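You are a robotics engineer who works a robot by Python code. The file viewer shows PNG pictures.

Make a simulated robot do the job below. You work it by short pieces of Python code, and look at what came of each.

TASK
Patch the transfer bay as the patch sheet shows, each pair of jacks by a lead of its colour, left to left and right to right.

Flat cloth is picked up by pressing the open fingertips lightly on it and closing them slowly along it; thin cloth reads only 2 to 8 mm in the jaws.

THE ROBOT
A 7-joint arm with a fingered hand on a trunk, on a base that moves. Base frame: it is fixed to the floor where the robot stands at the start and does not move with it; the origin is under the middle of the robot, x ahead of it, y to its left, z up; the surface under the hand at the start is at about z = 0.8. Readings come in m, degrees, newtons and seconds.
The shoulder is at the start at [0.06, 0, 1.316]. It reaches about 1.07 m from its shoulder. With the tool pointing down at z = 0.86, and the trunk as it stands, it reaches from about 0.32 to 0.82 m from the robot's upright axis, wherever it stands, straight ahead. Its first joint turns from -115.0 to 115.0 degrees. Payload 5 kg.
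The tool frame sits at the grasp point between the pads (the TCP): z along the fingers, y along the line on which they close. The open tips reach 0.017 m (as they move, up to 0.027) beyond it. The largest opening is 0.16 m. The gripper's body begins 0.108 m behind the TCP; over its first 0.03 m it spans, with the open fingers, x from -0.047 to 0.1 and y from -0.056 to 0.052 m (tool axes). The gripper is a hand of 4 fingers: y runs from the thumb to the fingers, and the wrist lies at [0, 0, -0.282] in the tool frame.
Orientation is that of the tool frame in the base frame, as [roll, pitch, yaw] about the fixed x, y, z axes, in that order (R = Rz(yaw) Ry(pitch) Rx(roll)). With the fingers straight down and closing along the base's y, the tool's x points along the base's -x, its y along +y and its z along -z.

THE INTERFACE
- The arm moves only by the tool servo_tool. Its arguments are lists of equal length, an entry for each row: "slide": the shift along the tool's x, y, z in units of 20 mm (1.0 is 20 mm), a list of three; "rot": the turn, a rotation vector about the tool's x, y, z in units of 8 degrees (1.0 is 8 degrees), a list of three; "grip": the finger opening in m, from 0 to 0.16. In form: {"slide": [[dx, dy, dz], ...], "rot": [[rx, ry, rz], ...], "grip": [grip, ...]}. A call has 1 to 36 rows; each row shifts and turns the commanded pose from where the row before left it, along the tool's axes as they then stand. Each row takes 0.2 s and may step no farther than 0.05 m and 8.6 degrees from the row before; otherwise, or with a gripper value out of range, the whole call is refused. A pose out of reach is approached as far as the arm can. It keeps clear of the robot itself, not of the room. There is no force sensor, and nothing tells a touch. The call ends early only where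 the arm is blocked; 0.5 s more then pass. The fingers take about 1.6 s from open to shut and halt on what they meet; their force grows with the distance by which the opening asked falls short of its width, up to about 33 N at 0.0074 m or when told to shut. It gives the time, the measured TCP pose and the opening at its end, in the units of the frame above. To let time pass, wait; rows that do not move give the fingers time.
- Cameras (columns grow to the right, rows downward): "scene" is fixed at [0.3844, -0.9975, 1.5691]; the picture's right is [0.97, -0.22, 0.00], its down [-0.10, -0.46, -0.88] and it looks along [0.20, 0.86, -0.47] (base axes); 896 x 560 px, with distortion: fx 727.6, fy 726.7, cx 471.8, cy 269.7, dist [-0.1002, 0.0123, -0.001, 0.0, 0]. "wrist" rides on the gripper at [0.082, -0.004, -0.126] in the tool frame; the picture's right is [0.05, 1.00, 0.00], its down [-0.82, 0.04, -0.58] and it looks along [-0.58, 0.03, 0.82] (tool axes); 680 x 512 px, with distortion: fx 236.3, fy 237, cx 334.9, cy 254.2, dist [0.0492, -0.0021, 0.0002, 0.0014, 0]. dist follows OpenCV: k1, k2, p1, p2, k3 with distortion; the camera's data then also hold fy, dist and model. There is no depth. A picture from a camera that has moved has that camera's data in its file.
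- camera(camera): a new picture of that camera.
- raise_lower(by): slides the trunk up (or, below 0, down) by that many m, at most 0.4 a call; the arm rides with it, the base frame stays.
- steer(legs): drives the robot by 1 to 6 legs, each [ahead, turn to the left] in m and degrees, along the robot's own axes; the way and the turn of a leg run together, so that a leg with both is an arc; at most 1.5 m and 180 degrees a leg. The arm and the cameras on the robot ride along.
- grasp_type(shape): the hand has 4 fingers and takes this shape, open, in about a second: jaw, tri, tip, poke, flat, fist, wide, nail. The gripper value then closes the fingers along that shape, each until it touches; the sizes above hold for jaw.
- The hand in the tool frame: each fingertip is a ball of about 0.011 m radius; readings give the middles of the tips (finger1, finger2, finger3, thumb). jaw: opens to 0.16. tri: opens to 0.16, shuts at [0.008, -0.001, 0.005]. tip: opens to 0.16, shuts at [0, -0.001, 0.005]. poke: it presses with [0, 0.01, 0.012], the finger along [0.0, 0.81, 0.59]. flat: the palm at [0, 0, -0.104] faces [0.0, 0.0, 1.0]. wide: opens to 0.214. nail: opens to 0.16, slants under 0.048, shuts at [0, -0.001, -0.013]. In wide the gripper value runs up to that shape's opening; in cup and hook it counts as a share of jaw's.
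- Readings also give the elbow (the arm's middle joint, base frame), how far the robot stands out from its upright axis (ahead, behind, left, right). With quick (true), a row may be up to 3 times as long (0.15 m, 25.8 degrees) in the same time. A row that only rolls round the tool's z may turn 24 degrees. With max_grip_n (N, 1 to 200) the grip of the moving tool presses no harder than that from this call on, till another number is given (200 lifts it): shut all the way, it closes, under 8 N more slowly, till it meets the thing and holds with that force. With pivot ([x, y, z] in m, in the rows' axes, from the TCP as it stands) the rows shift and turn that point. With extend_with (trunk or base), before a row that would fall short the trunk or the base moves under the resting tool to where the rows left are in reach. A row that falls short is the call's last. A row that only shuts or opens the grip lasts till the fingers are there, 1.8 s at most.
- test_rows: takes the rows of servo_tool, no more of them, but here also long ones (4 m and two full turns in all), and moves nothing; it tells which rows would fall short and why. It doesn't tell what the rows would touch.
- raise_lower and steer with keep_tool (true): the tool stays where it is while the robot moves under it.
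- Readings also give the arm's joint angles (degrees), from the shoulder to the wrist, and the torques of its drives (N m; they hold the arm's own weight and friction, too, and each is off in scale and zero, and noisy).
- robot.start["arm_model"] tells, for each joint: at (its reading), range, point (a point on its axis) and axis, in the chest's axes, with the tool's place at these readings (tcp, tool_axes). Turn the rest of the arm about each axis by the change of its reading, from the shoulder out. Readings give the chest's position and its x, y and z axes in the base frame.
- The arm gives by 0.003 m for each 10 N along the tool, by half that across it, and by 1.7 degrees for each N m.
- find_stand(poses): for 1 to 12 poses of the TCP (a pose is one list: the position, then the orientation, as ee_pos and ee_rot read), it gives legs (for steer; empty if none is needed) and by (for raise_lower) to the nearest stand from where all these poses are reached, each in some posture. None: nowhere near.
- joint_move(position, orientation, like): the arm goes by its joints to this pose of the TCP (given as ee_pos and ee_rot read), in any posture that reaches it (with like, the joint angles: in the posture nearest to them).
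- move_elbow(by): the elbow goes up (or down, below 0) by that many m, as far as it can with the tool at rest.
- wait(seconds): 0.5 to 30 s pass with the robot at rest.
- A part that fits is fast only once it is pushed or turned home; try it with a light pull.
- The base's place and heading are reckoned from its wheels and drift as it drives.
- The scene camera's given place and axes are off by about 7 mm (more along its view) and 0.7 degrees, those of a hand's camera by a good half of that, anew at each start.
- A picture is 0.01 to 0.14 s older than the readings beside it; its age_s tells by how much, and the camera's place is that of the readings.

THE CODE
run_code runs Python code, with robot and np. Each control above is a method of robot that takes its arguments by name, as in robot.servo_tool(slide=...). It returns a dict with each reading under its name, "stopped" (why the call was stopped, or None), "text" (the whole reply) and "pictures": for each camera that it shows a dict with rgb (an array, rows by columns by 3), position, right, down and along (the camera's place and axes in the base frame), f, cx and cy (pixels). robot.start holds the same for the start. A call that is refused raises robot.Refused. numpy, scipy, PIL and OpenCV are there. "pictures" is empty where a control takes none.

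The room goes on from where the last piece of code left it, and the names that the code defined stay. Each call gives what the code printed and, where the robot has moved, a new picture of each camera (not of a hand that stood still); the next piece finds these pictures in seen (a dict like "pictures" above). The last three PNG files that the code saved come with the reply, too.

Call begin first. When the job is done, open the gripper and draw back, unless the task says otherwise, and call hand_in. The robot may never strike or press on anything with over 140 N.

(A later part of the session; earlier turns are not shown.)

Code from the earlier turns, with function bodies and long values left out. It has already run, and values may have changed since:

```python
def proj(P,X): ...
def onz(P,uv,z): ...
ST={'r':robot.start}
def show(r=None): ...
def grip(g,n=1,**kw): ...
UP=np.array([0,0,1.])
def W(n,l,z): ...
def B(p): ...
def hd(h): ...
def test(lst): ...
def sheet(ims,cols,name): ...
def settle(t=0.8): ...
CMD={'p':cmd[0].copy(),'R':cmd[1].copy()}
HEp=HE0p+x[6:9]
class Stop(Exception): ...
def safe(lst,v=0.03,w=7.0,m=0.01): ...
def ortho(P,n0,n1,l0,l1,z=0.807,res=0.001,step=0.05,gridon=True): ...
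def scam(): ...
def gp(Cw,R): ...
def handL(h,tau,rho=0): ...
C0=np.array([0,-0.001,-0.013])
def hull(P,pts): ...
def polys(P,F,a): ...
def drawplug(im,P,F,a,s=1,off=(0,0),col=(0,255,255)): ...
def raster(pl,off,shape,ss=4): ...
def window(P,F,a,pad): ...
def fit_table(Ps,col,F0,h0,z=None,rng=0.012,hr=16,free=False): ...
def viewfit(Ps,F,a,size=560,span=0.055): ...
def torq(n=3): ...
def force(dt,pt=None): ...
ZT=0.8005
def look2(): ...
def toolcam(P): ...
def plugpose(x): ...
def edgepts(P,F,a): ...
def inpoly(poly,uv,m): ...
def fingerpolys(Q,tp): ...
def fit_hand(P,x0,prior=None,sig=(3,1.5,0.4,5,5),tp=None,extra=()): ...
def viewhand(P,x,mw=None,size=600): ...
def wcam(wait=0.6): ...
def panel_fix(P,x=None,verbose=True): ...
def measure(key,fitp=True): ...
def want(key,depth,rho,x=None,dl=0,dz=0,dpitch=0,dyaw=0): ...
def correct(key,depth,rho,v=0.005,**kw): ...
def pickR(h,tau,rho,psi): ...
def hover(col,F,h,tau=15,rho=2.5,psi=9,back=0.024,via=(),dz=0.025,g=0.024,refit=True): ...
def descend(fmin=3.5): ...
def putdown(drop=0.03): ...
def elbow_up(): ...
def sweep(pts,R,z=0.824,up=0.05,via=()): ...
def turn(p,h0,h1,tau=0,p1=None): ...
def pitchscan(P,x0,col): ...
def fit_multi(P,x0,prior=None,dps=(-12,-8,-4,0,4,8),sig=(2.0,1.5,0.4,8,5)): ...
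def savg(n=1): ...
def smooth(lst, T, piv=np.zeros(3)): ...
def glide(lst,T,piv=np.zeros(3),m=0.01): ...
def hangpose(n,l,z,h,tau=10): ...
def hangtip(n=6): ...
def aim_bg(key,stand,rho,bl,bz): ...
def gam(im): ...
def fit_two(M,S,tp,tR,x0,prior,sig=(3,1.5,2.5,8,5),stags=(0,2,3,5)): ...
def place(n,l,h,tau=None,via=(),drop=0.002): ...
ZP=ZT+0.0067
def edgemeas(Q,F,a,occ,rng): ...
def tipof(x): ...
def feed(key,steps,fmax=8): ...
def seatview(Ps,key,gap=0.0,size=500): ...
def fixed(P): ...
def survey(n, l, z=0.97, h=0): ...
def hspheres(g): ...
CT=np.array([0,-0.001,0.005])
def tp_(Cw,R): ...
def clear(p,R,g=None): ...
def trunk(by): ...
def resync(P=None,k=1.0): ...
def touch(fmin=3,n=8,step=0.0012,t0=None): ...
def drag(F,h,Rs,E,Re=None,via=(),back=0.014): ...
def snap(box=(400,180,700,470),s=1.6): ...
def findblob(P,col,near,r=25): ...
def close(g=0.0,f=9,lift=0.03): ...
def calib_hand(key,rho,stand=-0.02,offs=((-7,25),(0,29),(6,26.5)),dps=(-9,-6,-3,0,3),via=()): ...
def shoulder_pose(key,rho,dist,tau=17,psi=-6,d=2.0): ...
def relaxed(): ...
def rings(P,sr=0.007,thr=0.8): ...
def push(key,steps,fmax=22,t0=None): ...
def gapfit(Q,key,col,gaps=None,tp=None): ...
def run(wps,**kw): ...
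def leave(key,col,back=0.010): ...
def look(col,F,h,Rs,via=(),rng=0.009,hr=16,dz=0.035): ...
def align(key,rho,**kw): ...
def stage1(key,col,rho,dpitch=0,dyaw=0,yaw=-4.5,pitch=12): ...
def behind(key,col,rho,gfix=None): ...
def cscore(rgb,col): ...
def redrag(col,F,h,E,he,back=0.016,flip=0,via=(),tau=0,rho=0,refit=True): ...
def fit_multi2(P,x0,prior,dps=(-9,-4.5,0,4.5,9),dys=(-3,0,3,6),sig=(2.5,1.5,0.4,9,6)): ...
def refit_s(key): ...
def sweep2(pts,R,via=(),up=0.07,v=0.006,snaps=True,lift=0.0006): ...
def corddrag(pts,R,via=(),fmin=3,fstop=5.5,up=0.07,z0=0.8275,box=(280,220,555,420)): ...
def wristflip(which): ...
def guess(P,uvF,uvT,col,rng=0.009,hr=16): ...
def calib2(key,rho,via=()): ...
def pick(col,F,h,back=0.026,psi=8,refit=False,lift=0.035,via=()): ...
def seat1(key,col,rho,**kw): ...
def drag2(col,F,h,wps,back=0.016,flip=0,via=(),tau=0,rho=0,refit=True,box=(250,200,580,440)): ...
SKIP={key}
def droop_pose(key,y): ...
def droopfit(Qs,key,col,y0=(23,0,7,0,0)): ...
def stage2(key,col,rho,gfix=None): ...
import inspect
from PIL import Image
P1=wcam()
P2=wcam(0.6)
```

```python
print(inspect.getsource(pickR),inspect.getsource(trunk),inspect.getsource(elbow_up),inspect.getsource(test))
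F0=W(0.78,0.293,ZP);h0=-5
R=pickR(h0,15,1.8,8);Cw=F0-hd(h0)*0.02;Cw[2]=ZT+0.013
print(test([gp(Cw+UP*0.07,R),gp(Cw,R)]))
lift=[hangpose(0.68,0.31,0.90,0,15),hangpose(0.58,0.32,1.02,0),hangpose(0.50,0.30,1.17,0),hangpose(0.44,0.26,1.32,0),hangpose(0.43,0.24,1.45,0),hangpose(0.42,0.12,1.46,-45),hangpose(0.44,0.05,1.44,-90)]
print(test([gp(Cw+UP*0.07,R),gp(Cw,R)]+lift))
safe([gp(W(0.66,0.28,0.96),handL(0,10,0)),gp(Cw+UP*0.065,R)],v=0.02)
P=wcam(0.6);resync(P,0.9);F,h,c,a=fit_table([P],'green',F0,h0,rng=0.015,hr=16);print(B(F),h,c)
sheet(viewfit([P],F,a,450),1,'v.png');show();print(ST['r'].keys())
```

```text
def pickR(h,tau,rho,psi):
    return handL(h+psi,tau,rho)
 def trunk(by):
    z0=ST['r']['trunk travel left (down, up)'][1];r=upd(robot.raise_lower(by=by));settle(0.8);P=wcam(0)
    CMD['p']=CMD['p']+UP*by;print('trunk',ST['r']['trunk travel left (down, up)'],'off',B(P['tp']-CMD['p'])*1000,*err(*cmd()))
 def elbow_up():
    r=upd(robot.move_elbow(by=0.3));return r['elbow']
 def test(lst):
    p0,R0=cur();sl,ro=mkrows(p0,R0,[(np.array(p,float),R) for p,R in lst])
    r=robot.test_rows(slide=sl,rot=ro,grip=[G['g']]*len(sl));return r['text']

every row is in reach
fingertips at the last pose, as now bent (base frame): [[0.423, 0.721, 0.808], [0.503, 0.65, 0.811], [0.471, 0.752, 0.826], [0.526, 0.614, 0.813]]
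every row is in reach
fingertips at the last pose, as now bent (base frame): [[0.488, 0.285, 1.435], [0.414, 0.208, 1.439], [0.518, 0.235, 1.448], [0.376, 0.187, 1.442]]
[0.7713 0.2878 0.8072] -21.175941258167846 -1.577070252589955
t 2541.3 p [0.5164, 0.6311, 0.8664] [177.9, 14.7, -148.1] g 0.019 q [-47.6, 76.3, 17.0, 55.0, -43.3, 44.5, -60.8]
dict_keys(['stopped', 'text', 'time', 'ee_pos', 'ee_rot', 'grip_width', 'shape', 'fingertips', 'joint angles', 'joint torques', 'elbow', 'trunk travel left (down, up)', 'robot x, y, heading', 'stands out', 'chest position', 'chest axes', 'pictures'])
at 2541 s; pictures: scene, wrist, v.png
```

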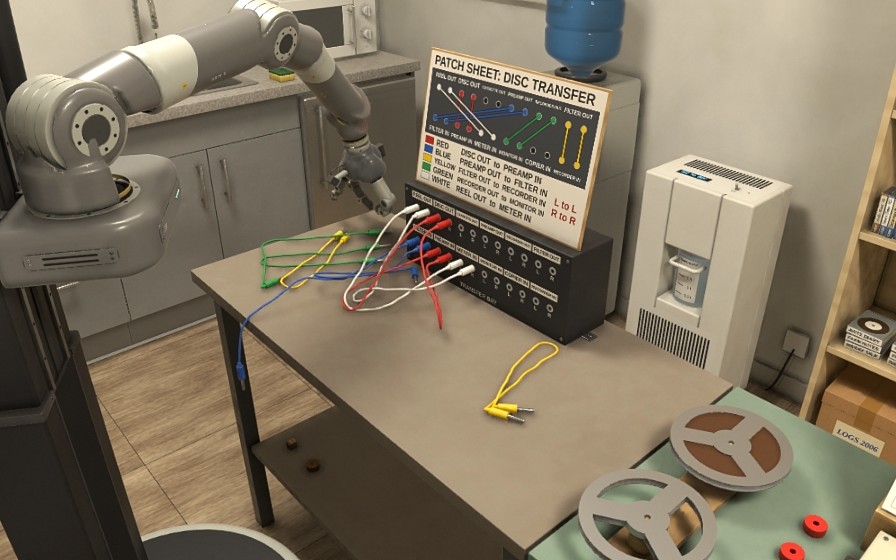

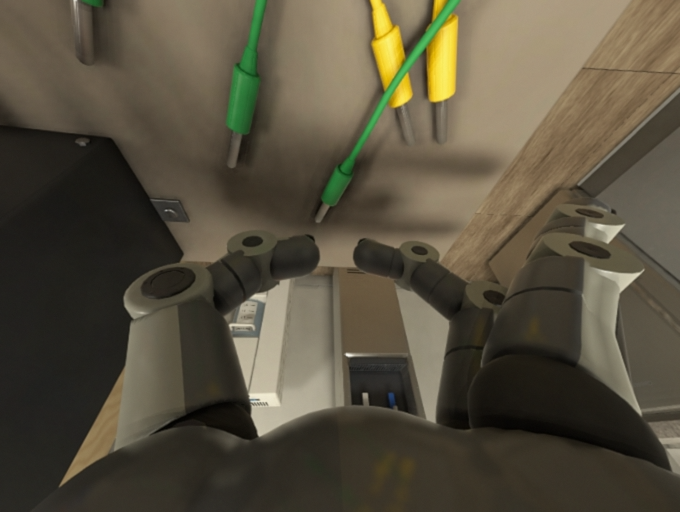

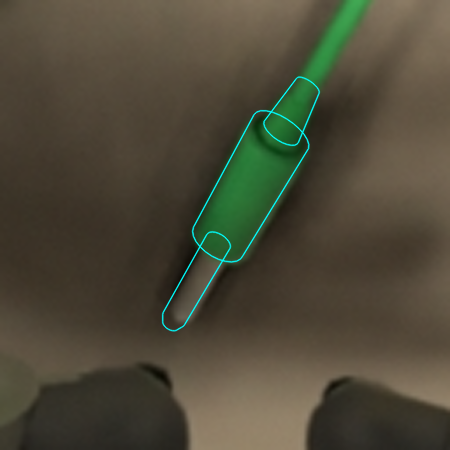

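```python
SKIP.clear()
R=pickR(h,10,1.8,6);Cw=F-hd(h)*0.02;Cw[2]=ZT+0.013
t=test([gp(Cw+UP*0.05,R),gp(Cw-UP*0.005,R)]);print(t[:60])
tau=10 if t.startswith('every') else 15
v=hover('green',F,h,tau=tau,rho=1.8,psi=6,back=0.020,refit=False,g=0.023)
v+=descend(4);v+=close(lift=0.035)
sheet(v,3,'v.png');show()
```

```text
every row is in reach
fingertips at the last pose, as now be
fit [0.7713 0.2878 0.8072] -21.2 0 shift [0. 0. 0.] off [ 3.2054 -0.4443  0.3049] [-51.4, 85.9, 14.1, 39.0, -40.2, 56.7, -52.1]
  z 0.8139 cmd 0.8145 f [0.  0.2 0.4]
  z 0.8136 cmd 0.8133 f [-0.1 -0.   0.1]
  z 0.8134 cmd 0.8121 f [-0.1  0.4  0.3]
  z 0.8133 cmd 0.8109 f [0.1 0.8 1.1]
  z 0.8123 cmd 0.8097 f [-0.3 -0.3  4.1]
pinch-aim [-0.8  0.2 -1.2]
  cands [(33.9, 25.2, 15.2), (33.5, 25.2, 15.1), (33.1, 25.1, 14.6)]
width 0.0098 0.0083 x [25.19  0.35  5.83 15.16 -2.35] {0: (3.0, -0.19), 1: (4.0, -0.58), 2: (9.4, 0.31), 3: (11.0, -0.29), 4: (3.0, -0.25), 5: (7.1, 0.23)}
t 2559.4 p [0.5091, 0.6336, 0.8316] [178.2, 9.9, -166.1] g 0.0083 q [-51.6, 84.6, 13.8, 40.9, -39.9, 56.1, -51.4]
at 2559 s; pictures: scene, wrist, v.png
```

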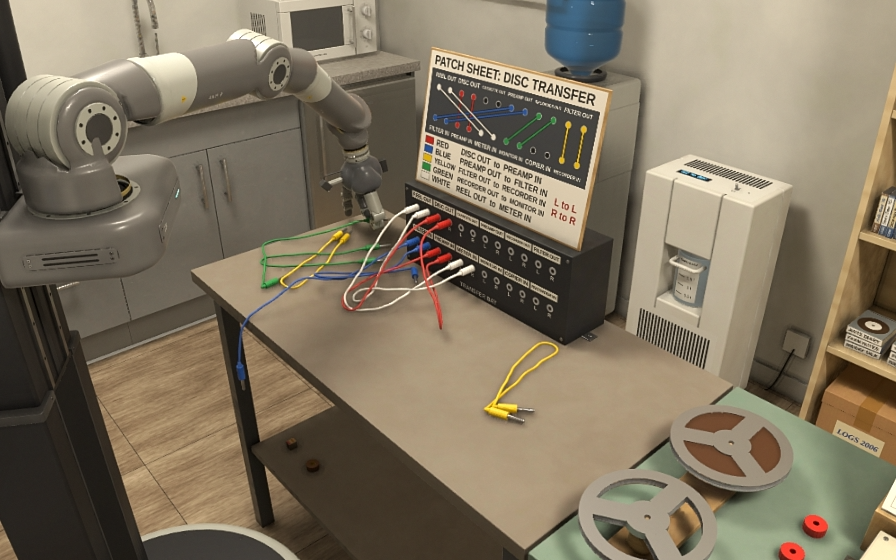

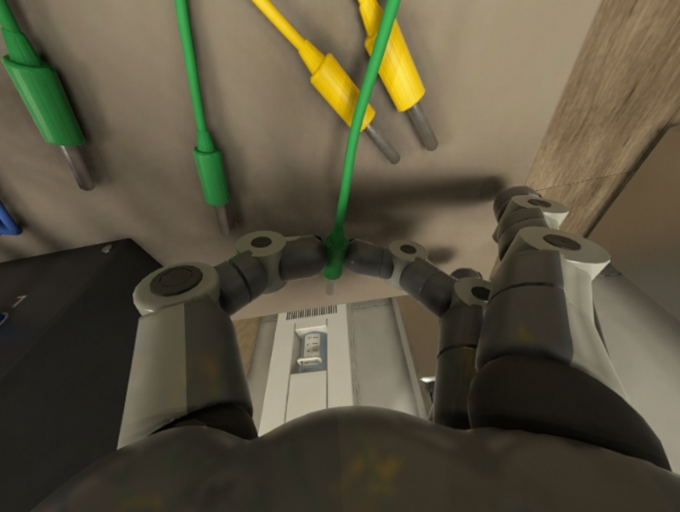

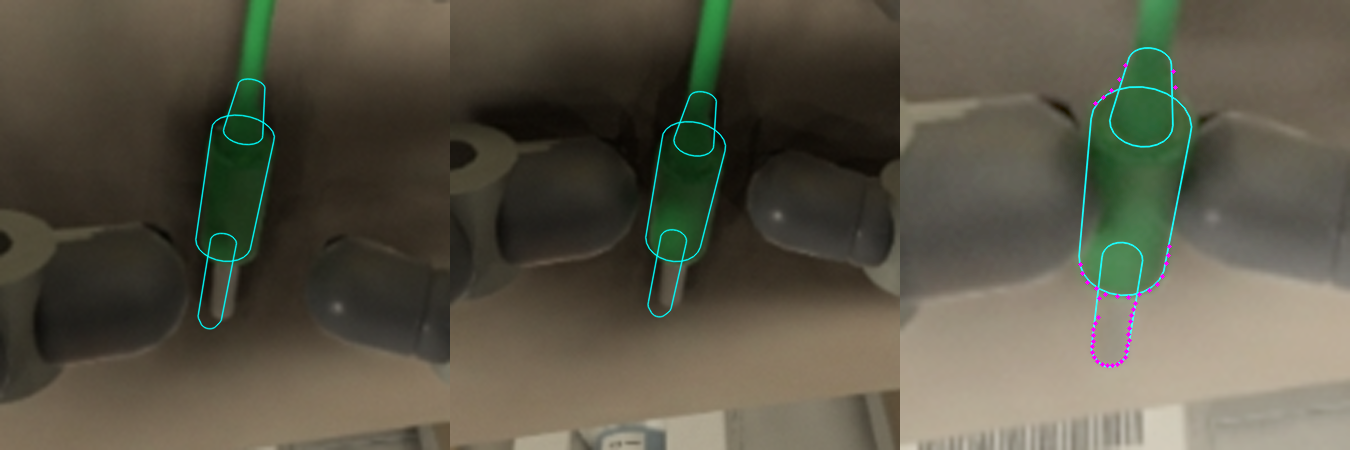

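```python
ims=[]
BX=(150,20,520,400)
def st(lst,T,box=BX,s=1.2,m=0.01):
    glide(lst,T,m=m);ims.append(snap(box,s));w=ST['r']['grip_width'];print('w',w,B(CMD['p']+CMD['R']@C0).round(3))
    if w<0.002: sheet(ims,min(4,len(ims)),'v.png');raise Stop('plug lost')
st([hangpose(0.66,0.31,0.92,-15),hangpose(0.58,0.32,1.02,-10)],5)
st([hangpose(0.50,0.30,1.17,-5)],4)
st([hangpose(0.44,0.26,1.32,0)],4)
sheet(ims,4,'v.png');show()
```

```text
w 0.0081 [0.654 0.307 1.02 ]
w 0.0076 [0.575 0.293 1.17 ]
w 0.0076 [0.515 0.26  1.32 ]
t 2573.2 p [0.3217, 0.4863, 1.3061] [-179.9, 10.0, -150.7] g 0.0076 q [-44.6, 14.0, 23.8, 95.3, -34.5, 76.2, -68.4]
at 2573 s; pictures: scene, wrist, v.png
```

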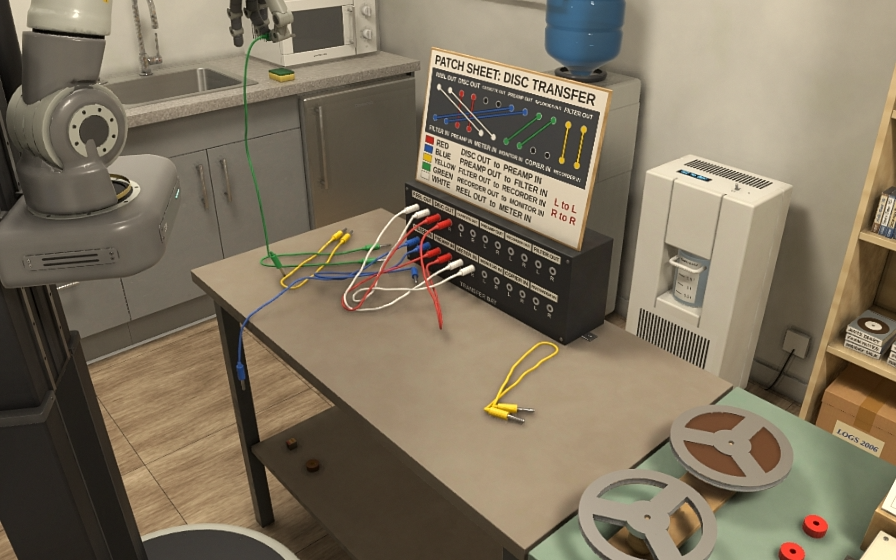

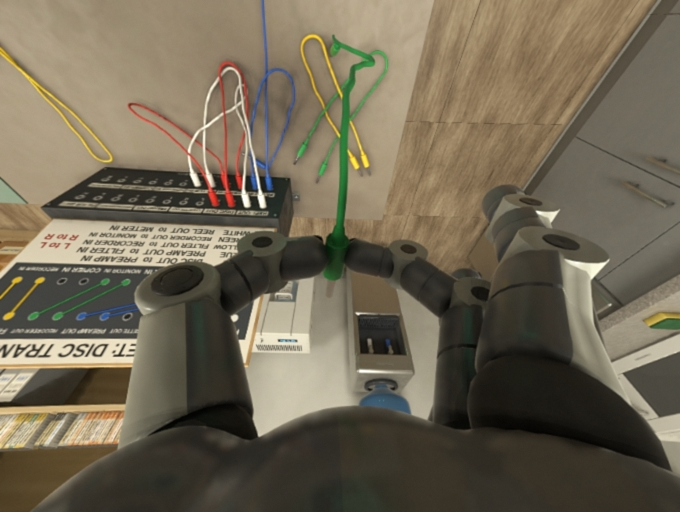

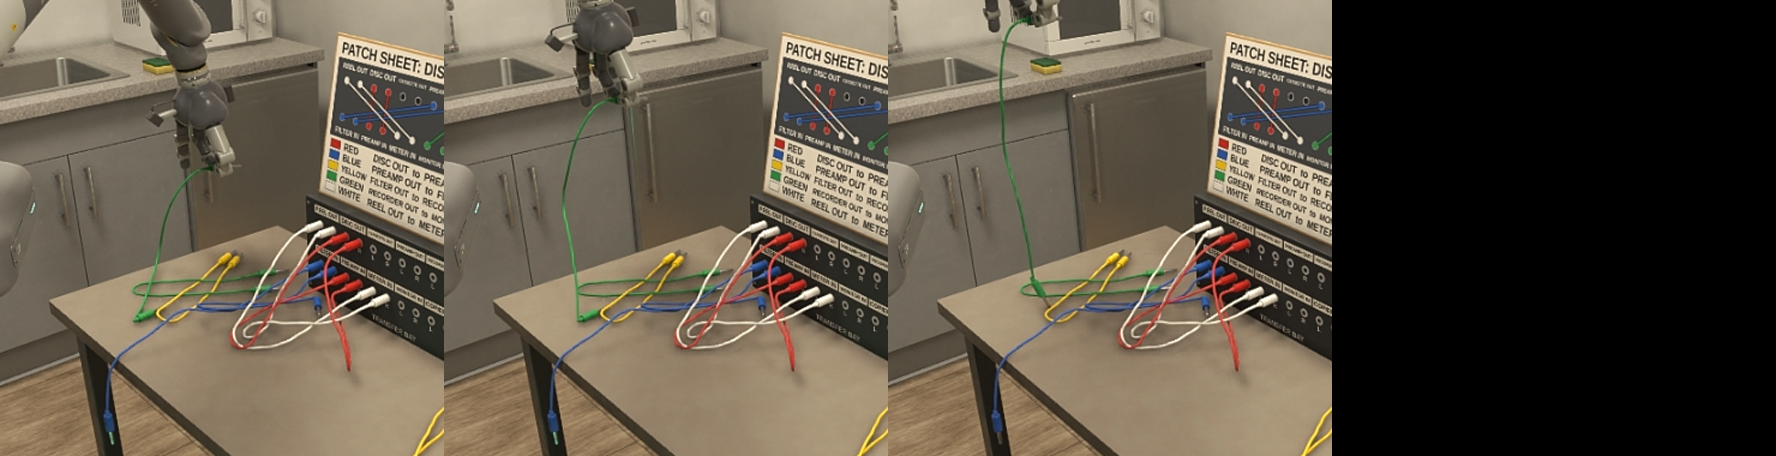

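```python
ims=[];BX=(180,0,550,400)
st([hangpose(0.43,0.25,1.365,0)],2.5,BX)
st([hangpose(0.41,0.15,1.37,-30),hangpose(0.42,0.06,1.365,-60)],7,BX)
settle(2);P=wcam();ims.append(snap(BX,1.2))
sheet(ims,4,'v.png');show()
```

```text
w 0.0075 [0.505 0.25  1.365]
w 0.0075 [ 0.457 -0.005  1.365]
t 2588.3 p [0.4018, 0.2249, 1.3515] [-179.9, 9.9, 149.3] g 0.0 q [-28.0, -5.9, 10.7, 110.5, -33.4, 85.3, -43.0]
at 2589 s; pictures: scene, wrist, v.png
```

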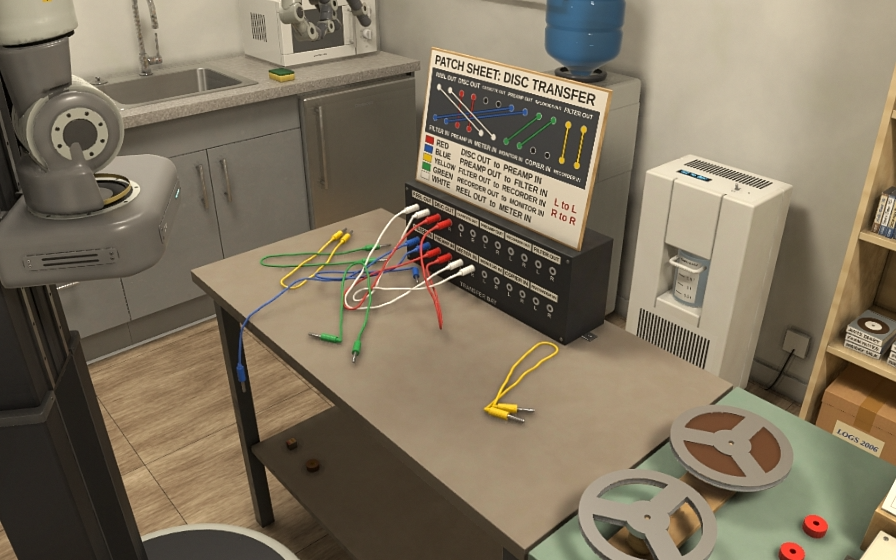

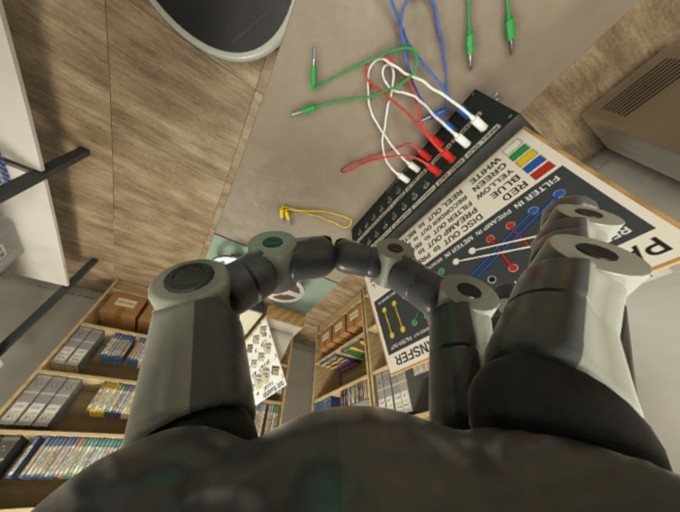

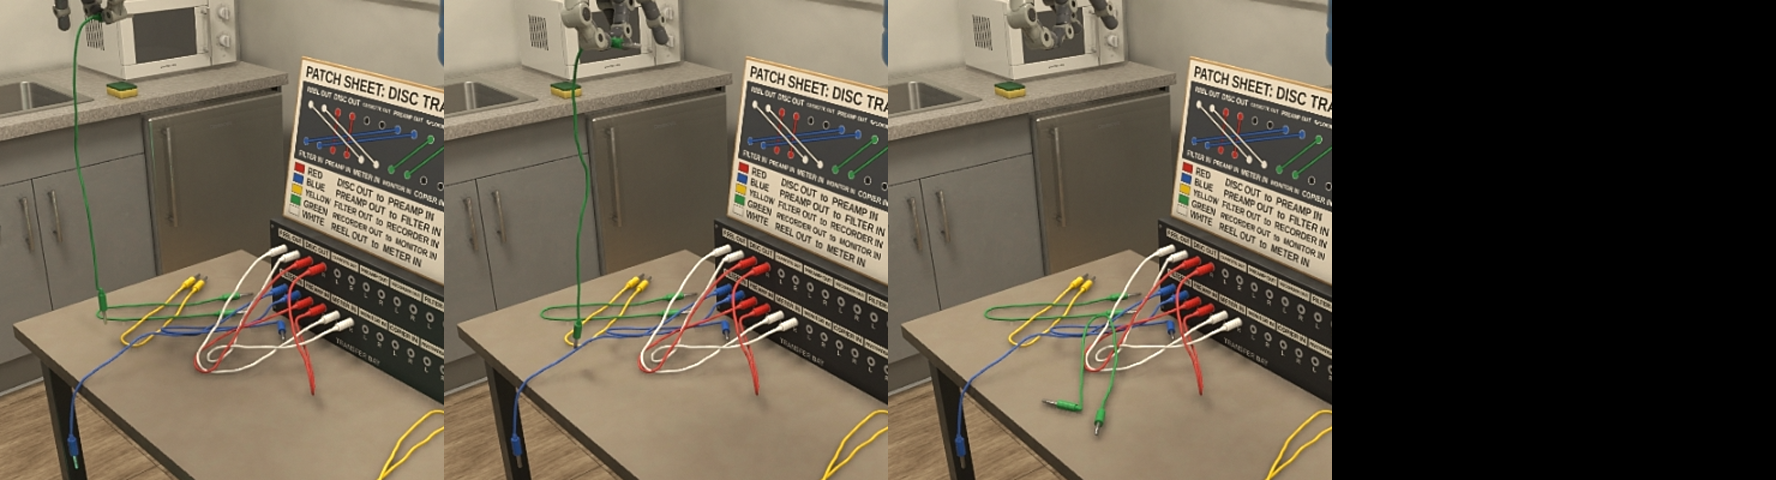

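```python
grip(0.023,max_grip_n=200)
safe([gp(W(0.46,-0.03,1.15),handL(-20,0)),gp(W(0.52,-0.03,1.04),handL(0,-15))],v=0.03)
P=wcam(0.6);resync(P);P=wcam()
Image.fromarray(gam(ortho(P,0.30,0.72,-0.25,0.25,res=0.0005))).save('o.png')
Image.fromarray(snap((270,190,490,390),4)).save('s.png');show()
```

```text
t 2596.1 p [0.4639, 0.2344, 1.0268] [179.7, -15.2, -150.7] g 0.0227 q [-22.3, 37.8, 9.6, 104.6, -23.4, 62.4, -100.9]
at 2596 s; pictures: scene, wrist, o.png, s.png
```

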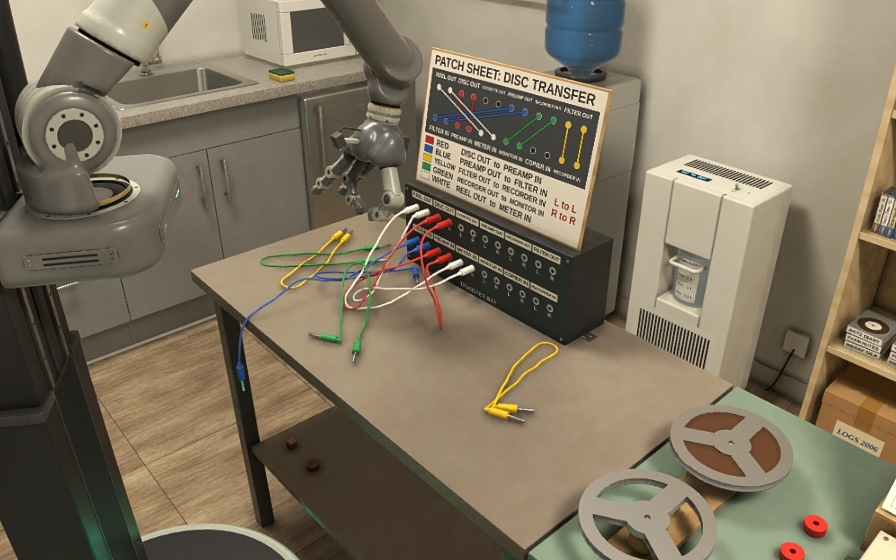

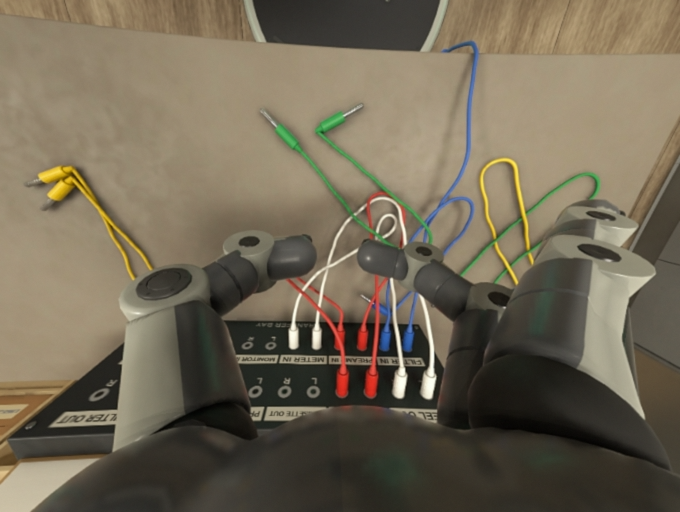

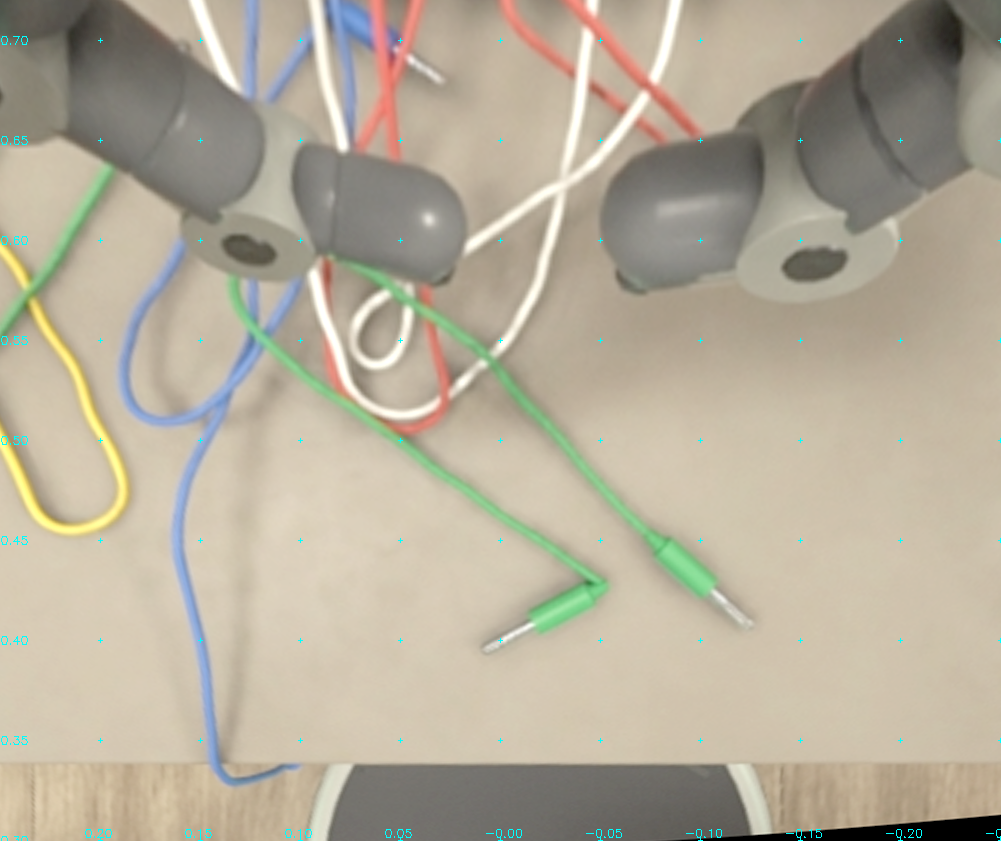

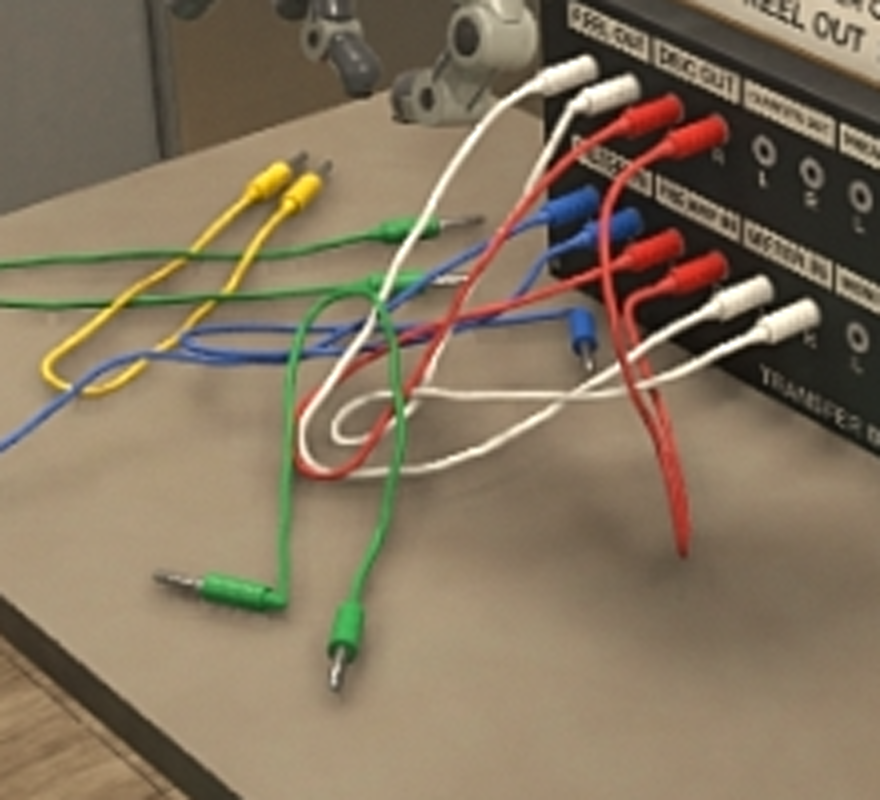

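```python
F,h,c,a=fit_table([P],'green',W(0.425,-0.105,ZP),-132,rng=0.009,hr=16);print(B(F),h,c)
p0=W(0.45,-0.09,0.97)
F,h=drag2('green',F,h,[(0.415,-0.13,-115),(0.405,-0.20,-92),(0.405,-0.29,-85),(0.425,-0.345,-62)],via=turn(p0,0,-130),box=(270,200,545,420))
show()
```

```text
[ 0.4261 -0.1037  0.8072] -132.11324983149734 -1.8970363919942652
look [ 0.4268 -0.1029  0.8072] -132.0 -1.42
  z 0.8253 0.8259 [-0.7 -0.4  1.7]
  z 0.8241 0.8235 [-1.   0.3  3.5]
after [ 0.5395 -0.4903  0.8072] -58.3 0.0
t 2630.8 p [0.5391, -0.09, 0.8822] [-179.9, -0.3, 147.3] g 0.0043 q [13.0, 49.8, 2.8, 110.6, -12.1, 23.1, -68.5]
at 2631 s; pictures: scene, wrist, o.png, v.png
```

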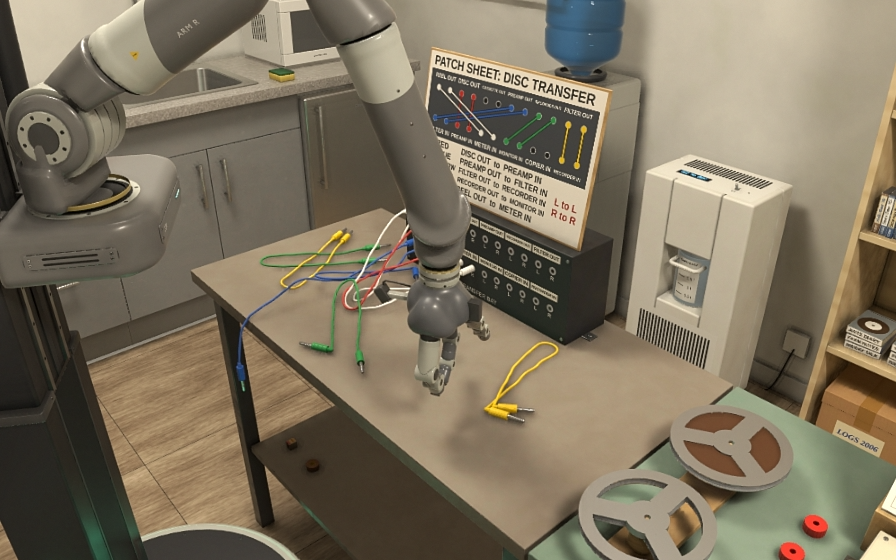

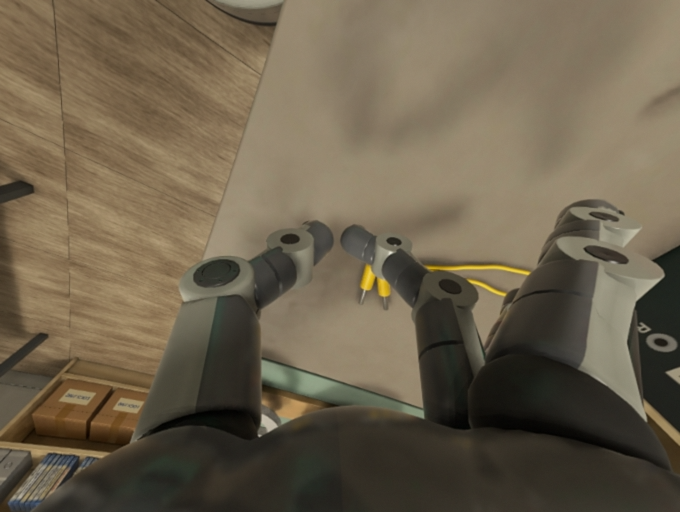

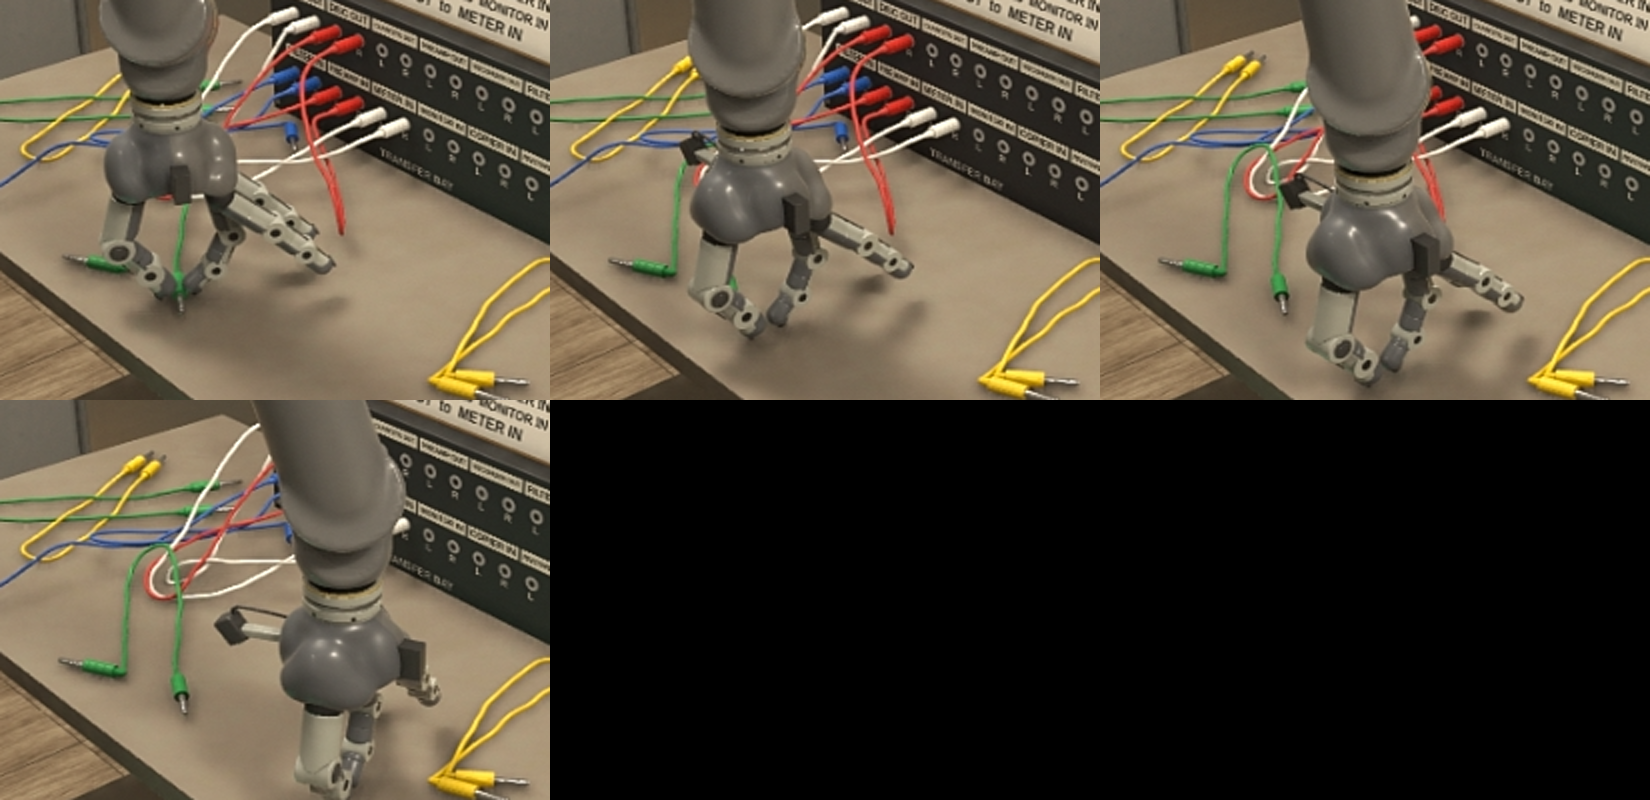

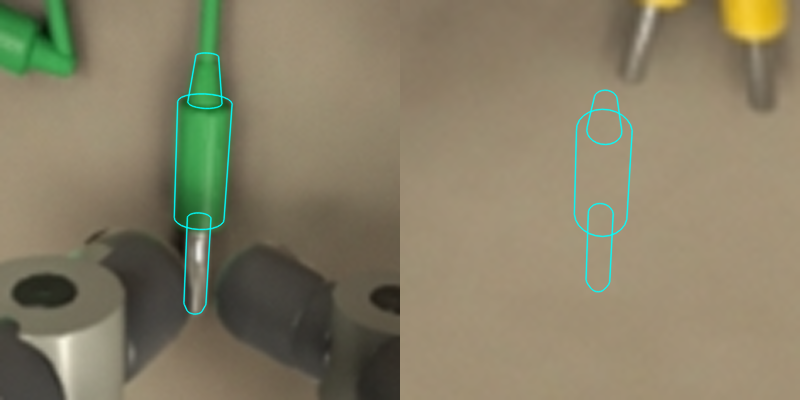

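```python
safe([tp_(W(0.44,-0.25,0.95),handL(-70,0)),tp_(W(0.40,-0.16,0.96),handL(-110,-12))],v=0.025)
P=wcam(0.6);resync(P);P=wcam()
Image.fromarray(gam(ortho(P,0.30,0.72,-0.30,0.20,res=0.0005))).save('o.png')
Image.fromarray(snap((270,190,490,390),4)).save('s.png');show()
```

```text
t 2634.6 p [0.4276, 0.0579, 0.9639] [180.0, -12.1, 99.5] g 0.0043 q [8.8, 32.2, 9.2, 133.2, 17.2, 21.3, -37.3]
at 2635 s; pictures: scene, wrist, o.png, s.png
```

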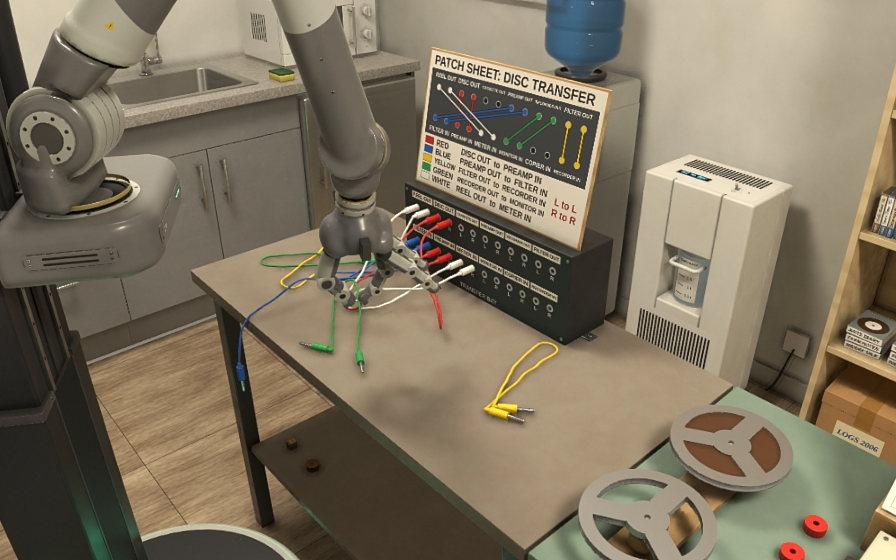

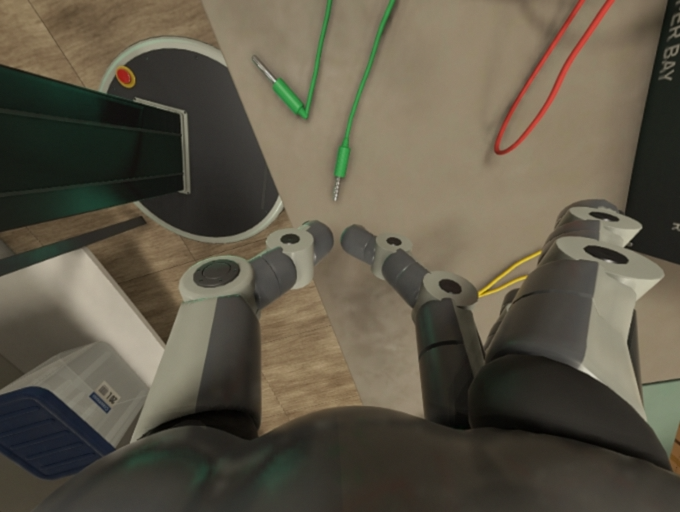

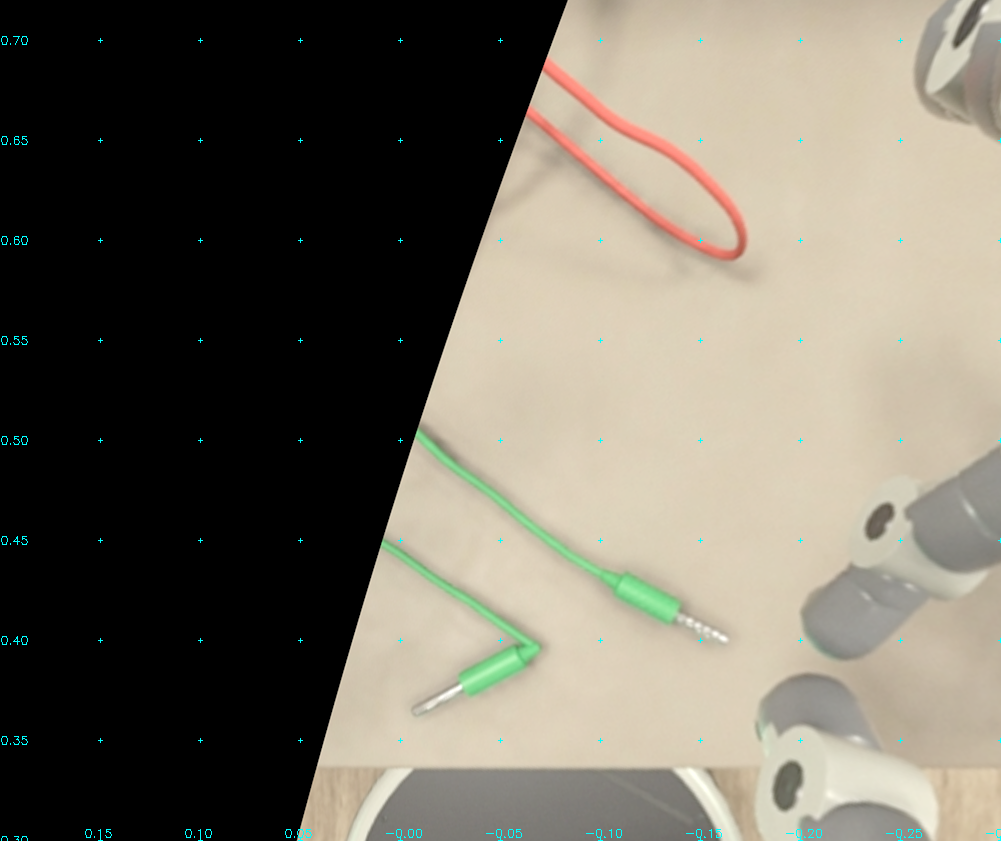

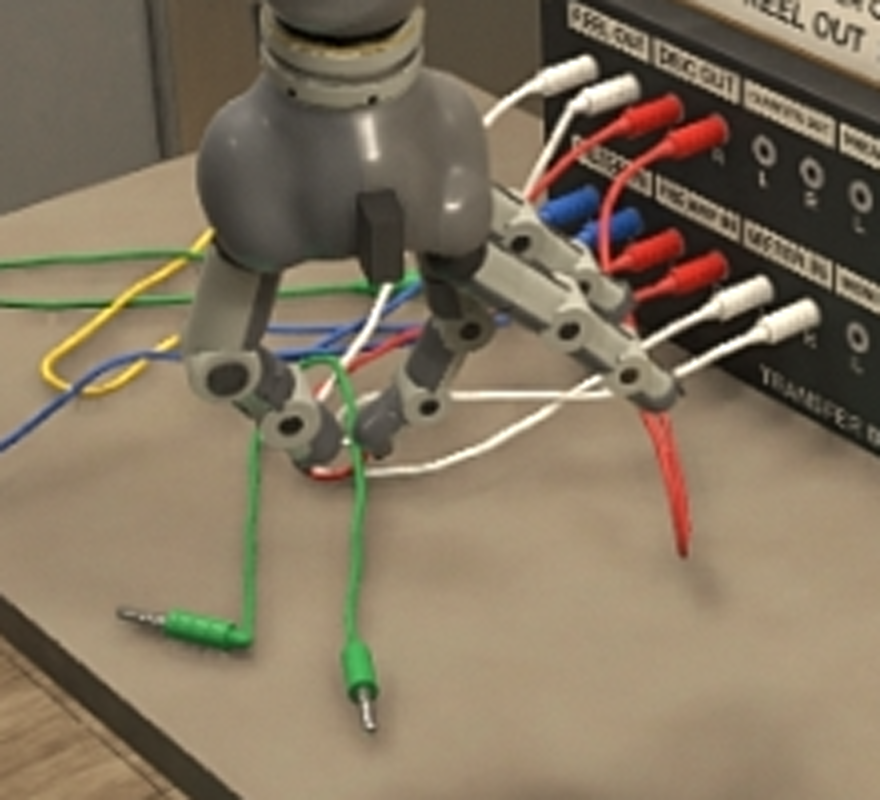

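```python
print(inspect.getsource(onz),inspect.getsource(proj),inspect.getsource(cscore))
S=scam()
def redness(im):
    im=im.astype(float);return (im[...,0]-im[...,1])/(im.sum(-1)+20)
from scipy.ndimage import map_coordinates
rw=redness(P['rgb']);rs=redness(S['rgb'])
ys,xs=np.where(rw[:170,480:630]>0.25);xs=xs+480
out=[]
for x,y in list(zip(xs,ys))[::25]:
    zs=np.arange(0.80,0.96,0.002);pts=np.array([np.array(onz(P,(x,y),z)).reshape(-1)[:3] for z in zs])
    uv=np.array([np.array(proj(S,p)).reshape(-1)[:2] for p in pts]);sc=map_coordinates(rs,[uv[:,1],uv[:,0]],order=1)
    i=np.argmax(sc);out.append((x,y,*B(pts[i]).round(3),round(sc[i],2)))
for o in out: print(o)
```

```text
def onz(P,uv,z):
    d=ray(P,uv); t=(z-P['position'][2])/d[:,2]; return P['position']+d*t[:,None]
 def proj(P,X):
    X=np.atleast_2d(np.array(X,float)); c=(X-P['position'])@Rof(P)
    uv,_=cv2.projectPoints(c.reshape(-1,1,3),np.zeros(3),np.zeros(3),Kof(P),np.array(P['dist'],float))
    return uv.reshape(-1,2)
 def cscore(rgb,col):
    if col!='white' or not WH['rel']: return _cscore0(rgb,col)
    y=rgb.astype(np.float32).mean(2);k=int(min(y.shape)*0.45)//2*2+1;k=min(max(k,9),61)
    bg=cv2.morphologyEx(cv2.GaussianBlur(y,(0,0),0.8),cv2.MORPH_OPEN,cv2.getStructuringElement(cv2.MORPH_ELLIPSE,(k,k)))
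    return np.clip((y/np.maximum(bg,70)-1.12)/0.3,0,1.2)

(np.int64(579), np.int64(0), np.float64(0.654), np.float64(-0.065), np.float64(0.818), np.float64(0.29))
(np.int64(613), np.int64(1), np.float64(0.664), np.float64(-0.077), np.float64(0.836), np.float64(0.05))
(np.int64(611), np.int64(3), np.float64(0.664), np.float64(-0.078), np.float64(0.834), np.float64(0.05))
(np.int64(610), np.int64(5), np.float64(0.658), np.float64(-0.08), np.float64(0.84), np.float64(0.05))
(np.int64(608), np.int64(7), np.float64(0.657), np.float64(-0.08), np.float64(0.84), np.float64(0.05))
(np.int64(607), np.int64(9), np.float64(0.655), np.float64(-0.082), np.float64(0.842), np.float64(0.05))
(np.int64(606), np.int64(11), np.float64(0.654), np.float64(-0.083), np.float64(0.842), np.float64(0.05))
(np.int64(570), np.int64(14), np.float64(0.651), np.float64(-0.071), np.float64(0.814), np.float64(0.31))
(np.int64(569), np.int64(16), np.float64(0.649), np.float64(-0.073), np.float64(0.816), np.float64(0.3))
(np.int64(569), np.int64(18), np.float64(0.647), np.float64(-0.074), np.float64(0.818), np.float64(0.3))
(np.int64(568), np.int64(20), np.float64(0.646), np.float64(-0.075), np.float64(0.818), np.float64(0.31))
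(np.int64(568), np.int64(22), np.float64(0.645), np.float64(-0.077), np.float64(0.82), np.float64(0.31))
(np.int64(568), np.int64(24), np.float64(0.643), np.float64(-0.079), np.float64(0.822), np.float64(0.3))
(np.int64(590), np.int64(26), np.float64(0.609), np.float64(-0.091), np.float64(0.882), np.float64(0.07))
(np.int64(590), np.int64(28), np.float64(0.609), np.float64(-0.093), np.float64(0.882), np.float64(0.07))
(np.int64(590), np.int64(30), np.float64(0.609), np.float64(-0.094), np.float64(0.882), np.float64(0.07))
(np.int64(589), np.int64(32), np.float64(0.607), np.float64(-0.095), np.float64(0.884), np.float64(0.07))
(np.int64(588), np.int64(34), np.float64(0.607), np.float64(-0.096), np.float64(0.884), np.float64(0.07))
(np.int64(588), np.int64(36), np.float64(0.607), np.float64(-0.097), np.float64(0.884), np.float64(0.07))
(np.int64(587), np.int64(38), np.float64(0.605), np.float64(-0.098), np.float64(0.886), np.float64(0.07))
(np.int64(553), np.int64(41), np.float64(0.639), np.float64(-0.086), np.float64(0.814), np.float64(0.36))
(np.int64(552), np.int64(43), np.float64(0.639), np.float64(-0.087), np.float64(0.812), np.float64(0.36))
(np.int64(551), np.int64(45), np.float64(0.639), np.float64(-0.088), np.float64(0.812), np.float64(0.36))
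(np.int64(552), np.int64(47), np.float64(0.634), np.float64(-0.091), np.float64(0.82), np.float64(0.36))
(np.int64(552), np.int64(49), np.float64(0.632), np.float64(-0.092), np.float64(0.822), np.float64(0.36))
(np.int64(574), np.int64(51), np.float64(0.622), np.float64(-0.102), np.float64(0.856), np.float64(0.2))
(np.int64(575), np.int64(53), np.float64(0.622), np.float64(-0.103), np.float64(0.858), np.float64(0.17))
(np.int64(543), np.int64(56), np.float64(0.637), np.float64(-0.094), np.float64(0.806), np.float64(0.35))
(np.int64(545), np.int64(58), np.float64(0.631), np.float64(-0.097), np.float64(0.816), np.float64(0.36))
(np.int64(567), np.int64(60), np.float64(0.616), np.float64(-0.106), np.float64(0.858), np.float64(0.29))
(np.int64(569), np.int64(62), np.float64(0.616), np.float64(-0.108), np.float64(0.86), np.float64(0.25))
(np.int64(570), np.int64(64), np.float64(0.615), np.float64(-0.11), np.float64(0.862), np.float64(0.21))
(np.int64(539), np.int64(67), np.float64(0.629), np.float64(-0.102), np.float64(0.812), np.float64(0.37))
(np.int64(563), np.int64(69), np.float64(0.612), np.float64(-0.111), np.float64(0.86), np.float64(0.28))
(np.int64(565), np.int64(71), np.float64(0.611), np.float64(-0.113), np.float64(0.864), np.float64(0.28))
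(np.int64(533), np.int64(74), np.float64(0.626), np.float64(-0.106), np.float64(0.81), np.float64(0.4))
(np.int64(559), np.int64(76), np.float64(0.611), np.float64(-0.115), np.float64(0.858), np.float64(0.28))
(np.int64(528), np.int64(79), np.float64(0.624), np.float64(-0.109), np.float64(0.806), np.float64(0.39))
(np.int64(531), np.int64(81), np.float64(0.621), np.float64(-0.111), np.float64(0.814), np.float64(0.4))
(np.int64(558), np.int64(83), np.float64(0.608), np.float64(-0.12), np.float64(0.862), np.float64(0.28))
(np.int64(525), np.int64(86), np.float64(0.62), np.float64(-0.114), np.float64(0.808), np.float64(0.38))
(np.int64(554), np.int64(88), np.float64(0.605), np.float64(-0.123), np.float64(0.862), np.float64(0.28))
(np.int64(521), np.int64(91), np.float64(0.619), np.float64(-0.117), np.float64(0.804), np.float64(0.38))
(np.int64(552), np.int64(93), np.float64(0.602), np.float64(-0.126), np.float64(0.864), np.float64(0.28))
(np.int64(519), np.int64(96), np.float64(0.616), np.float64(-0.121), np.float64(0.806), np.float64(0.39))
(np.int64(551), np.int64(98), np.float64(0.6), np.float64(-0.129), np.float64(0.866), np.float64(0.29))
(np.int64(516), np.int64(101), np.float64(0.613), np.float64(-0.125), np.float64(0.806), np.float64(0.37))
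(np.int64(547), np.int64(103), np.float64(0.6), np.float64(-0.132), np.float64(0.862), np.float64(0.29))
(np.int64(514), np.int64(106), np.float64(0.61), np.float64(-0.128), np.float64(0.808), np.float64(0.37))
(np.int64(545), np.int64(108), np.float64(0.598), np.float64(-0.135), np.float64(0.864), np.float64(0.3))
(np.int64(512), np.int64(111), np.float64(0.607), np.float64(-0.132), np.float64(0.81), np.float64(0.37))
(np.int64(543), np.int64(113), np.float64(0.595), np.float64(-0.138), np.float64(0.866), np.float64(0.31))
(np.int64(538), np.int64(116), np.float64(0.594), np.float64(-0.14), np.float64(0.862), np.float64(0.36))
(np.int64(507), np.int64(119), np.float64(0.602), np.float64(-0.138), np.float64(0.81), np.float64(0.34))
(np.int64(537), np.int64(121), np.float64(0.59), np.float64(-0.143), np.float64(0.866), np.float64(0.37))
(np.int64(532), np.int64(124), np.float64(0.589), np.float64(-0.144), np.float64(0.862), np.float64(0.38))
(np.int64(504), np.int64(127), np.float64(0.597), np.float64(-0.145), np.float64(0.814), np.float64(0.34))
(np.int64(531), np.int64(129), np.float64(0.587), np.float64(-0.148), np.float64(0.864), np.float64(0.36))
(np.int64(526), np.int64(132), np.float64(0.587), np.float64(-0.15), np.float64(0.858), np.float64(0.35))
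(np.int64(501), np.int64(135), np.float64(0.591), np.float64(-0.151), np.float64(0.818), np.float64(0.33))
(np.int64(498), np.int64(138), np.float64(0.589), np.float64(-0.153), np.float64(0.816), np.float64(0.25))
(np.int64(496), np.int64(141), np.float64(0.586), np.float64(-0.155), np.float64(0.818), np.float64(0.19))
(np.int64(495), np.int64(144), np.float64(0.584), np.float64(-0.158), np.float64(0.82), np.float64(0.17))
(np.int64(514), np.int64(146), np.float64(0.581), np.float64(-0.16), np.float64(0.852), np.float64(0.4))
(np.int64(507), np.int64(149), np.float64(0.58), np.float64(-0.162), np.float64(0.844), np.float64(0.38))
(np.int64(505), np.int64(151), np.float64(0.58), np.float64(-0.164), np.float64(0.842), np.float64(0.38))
at 2635 s; pictures: none, as the robot has not moved
```

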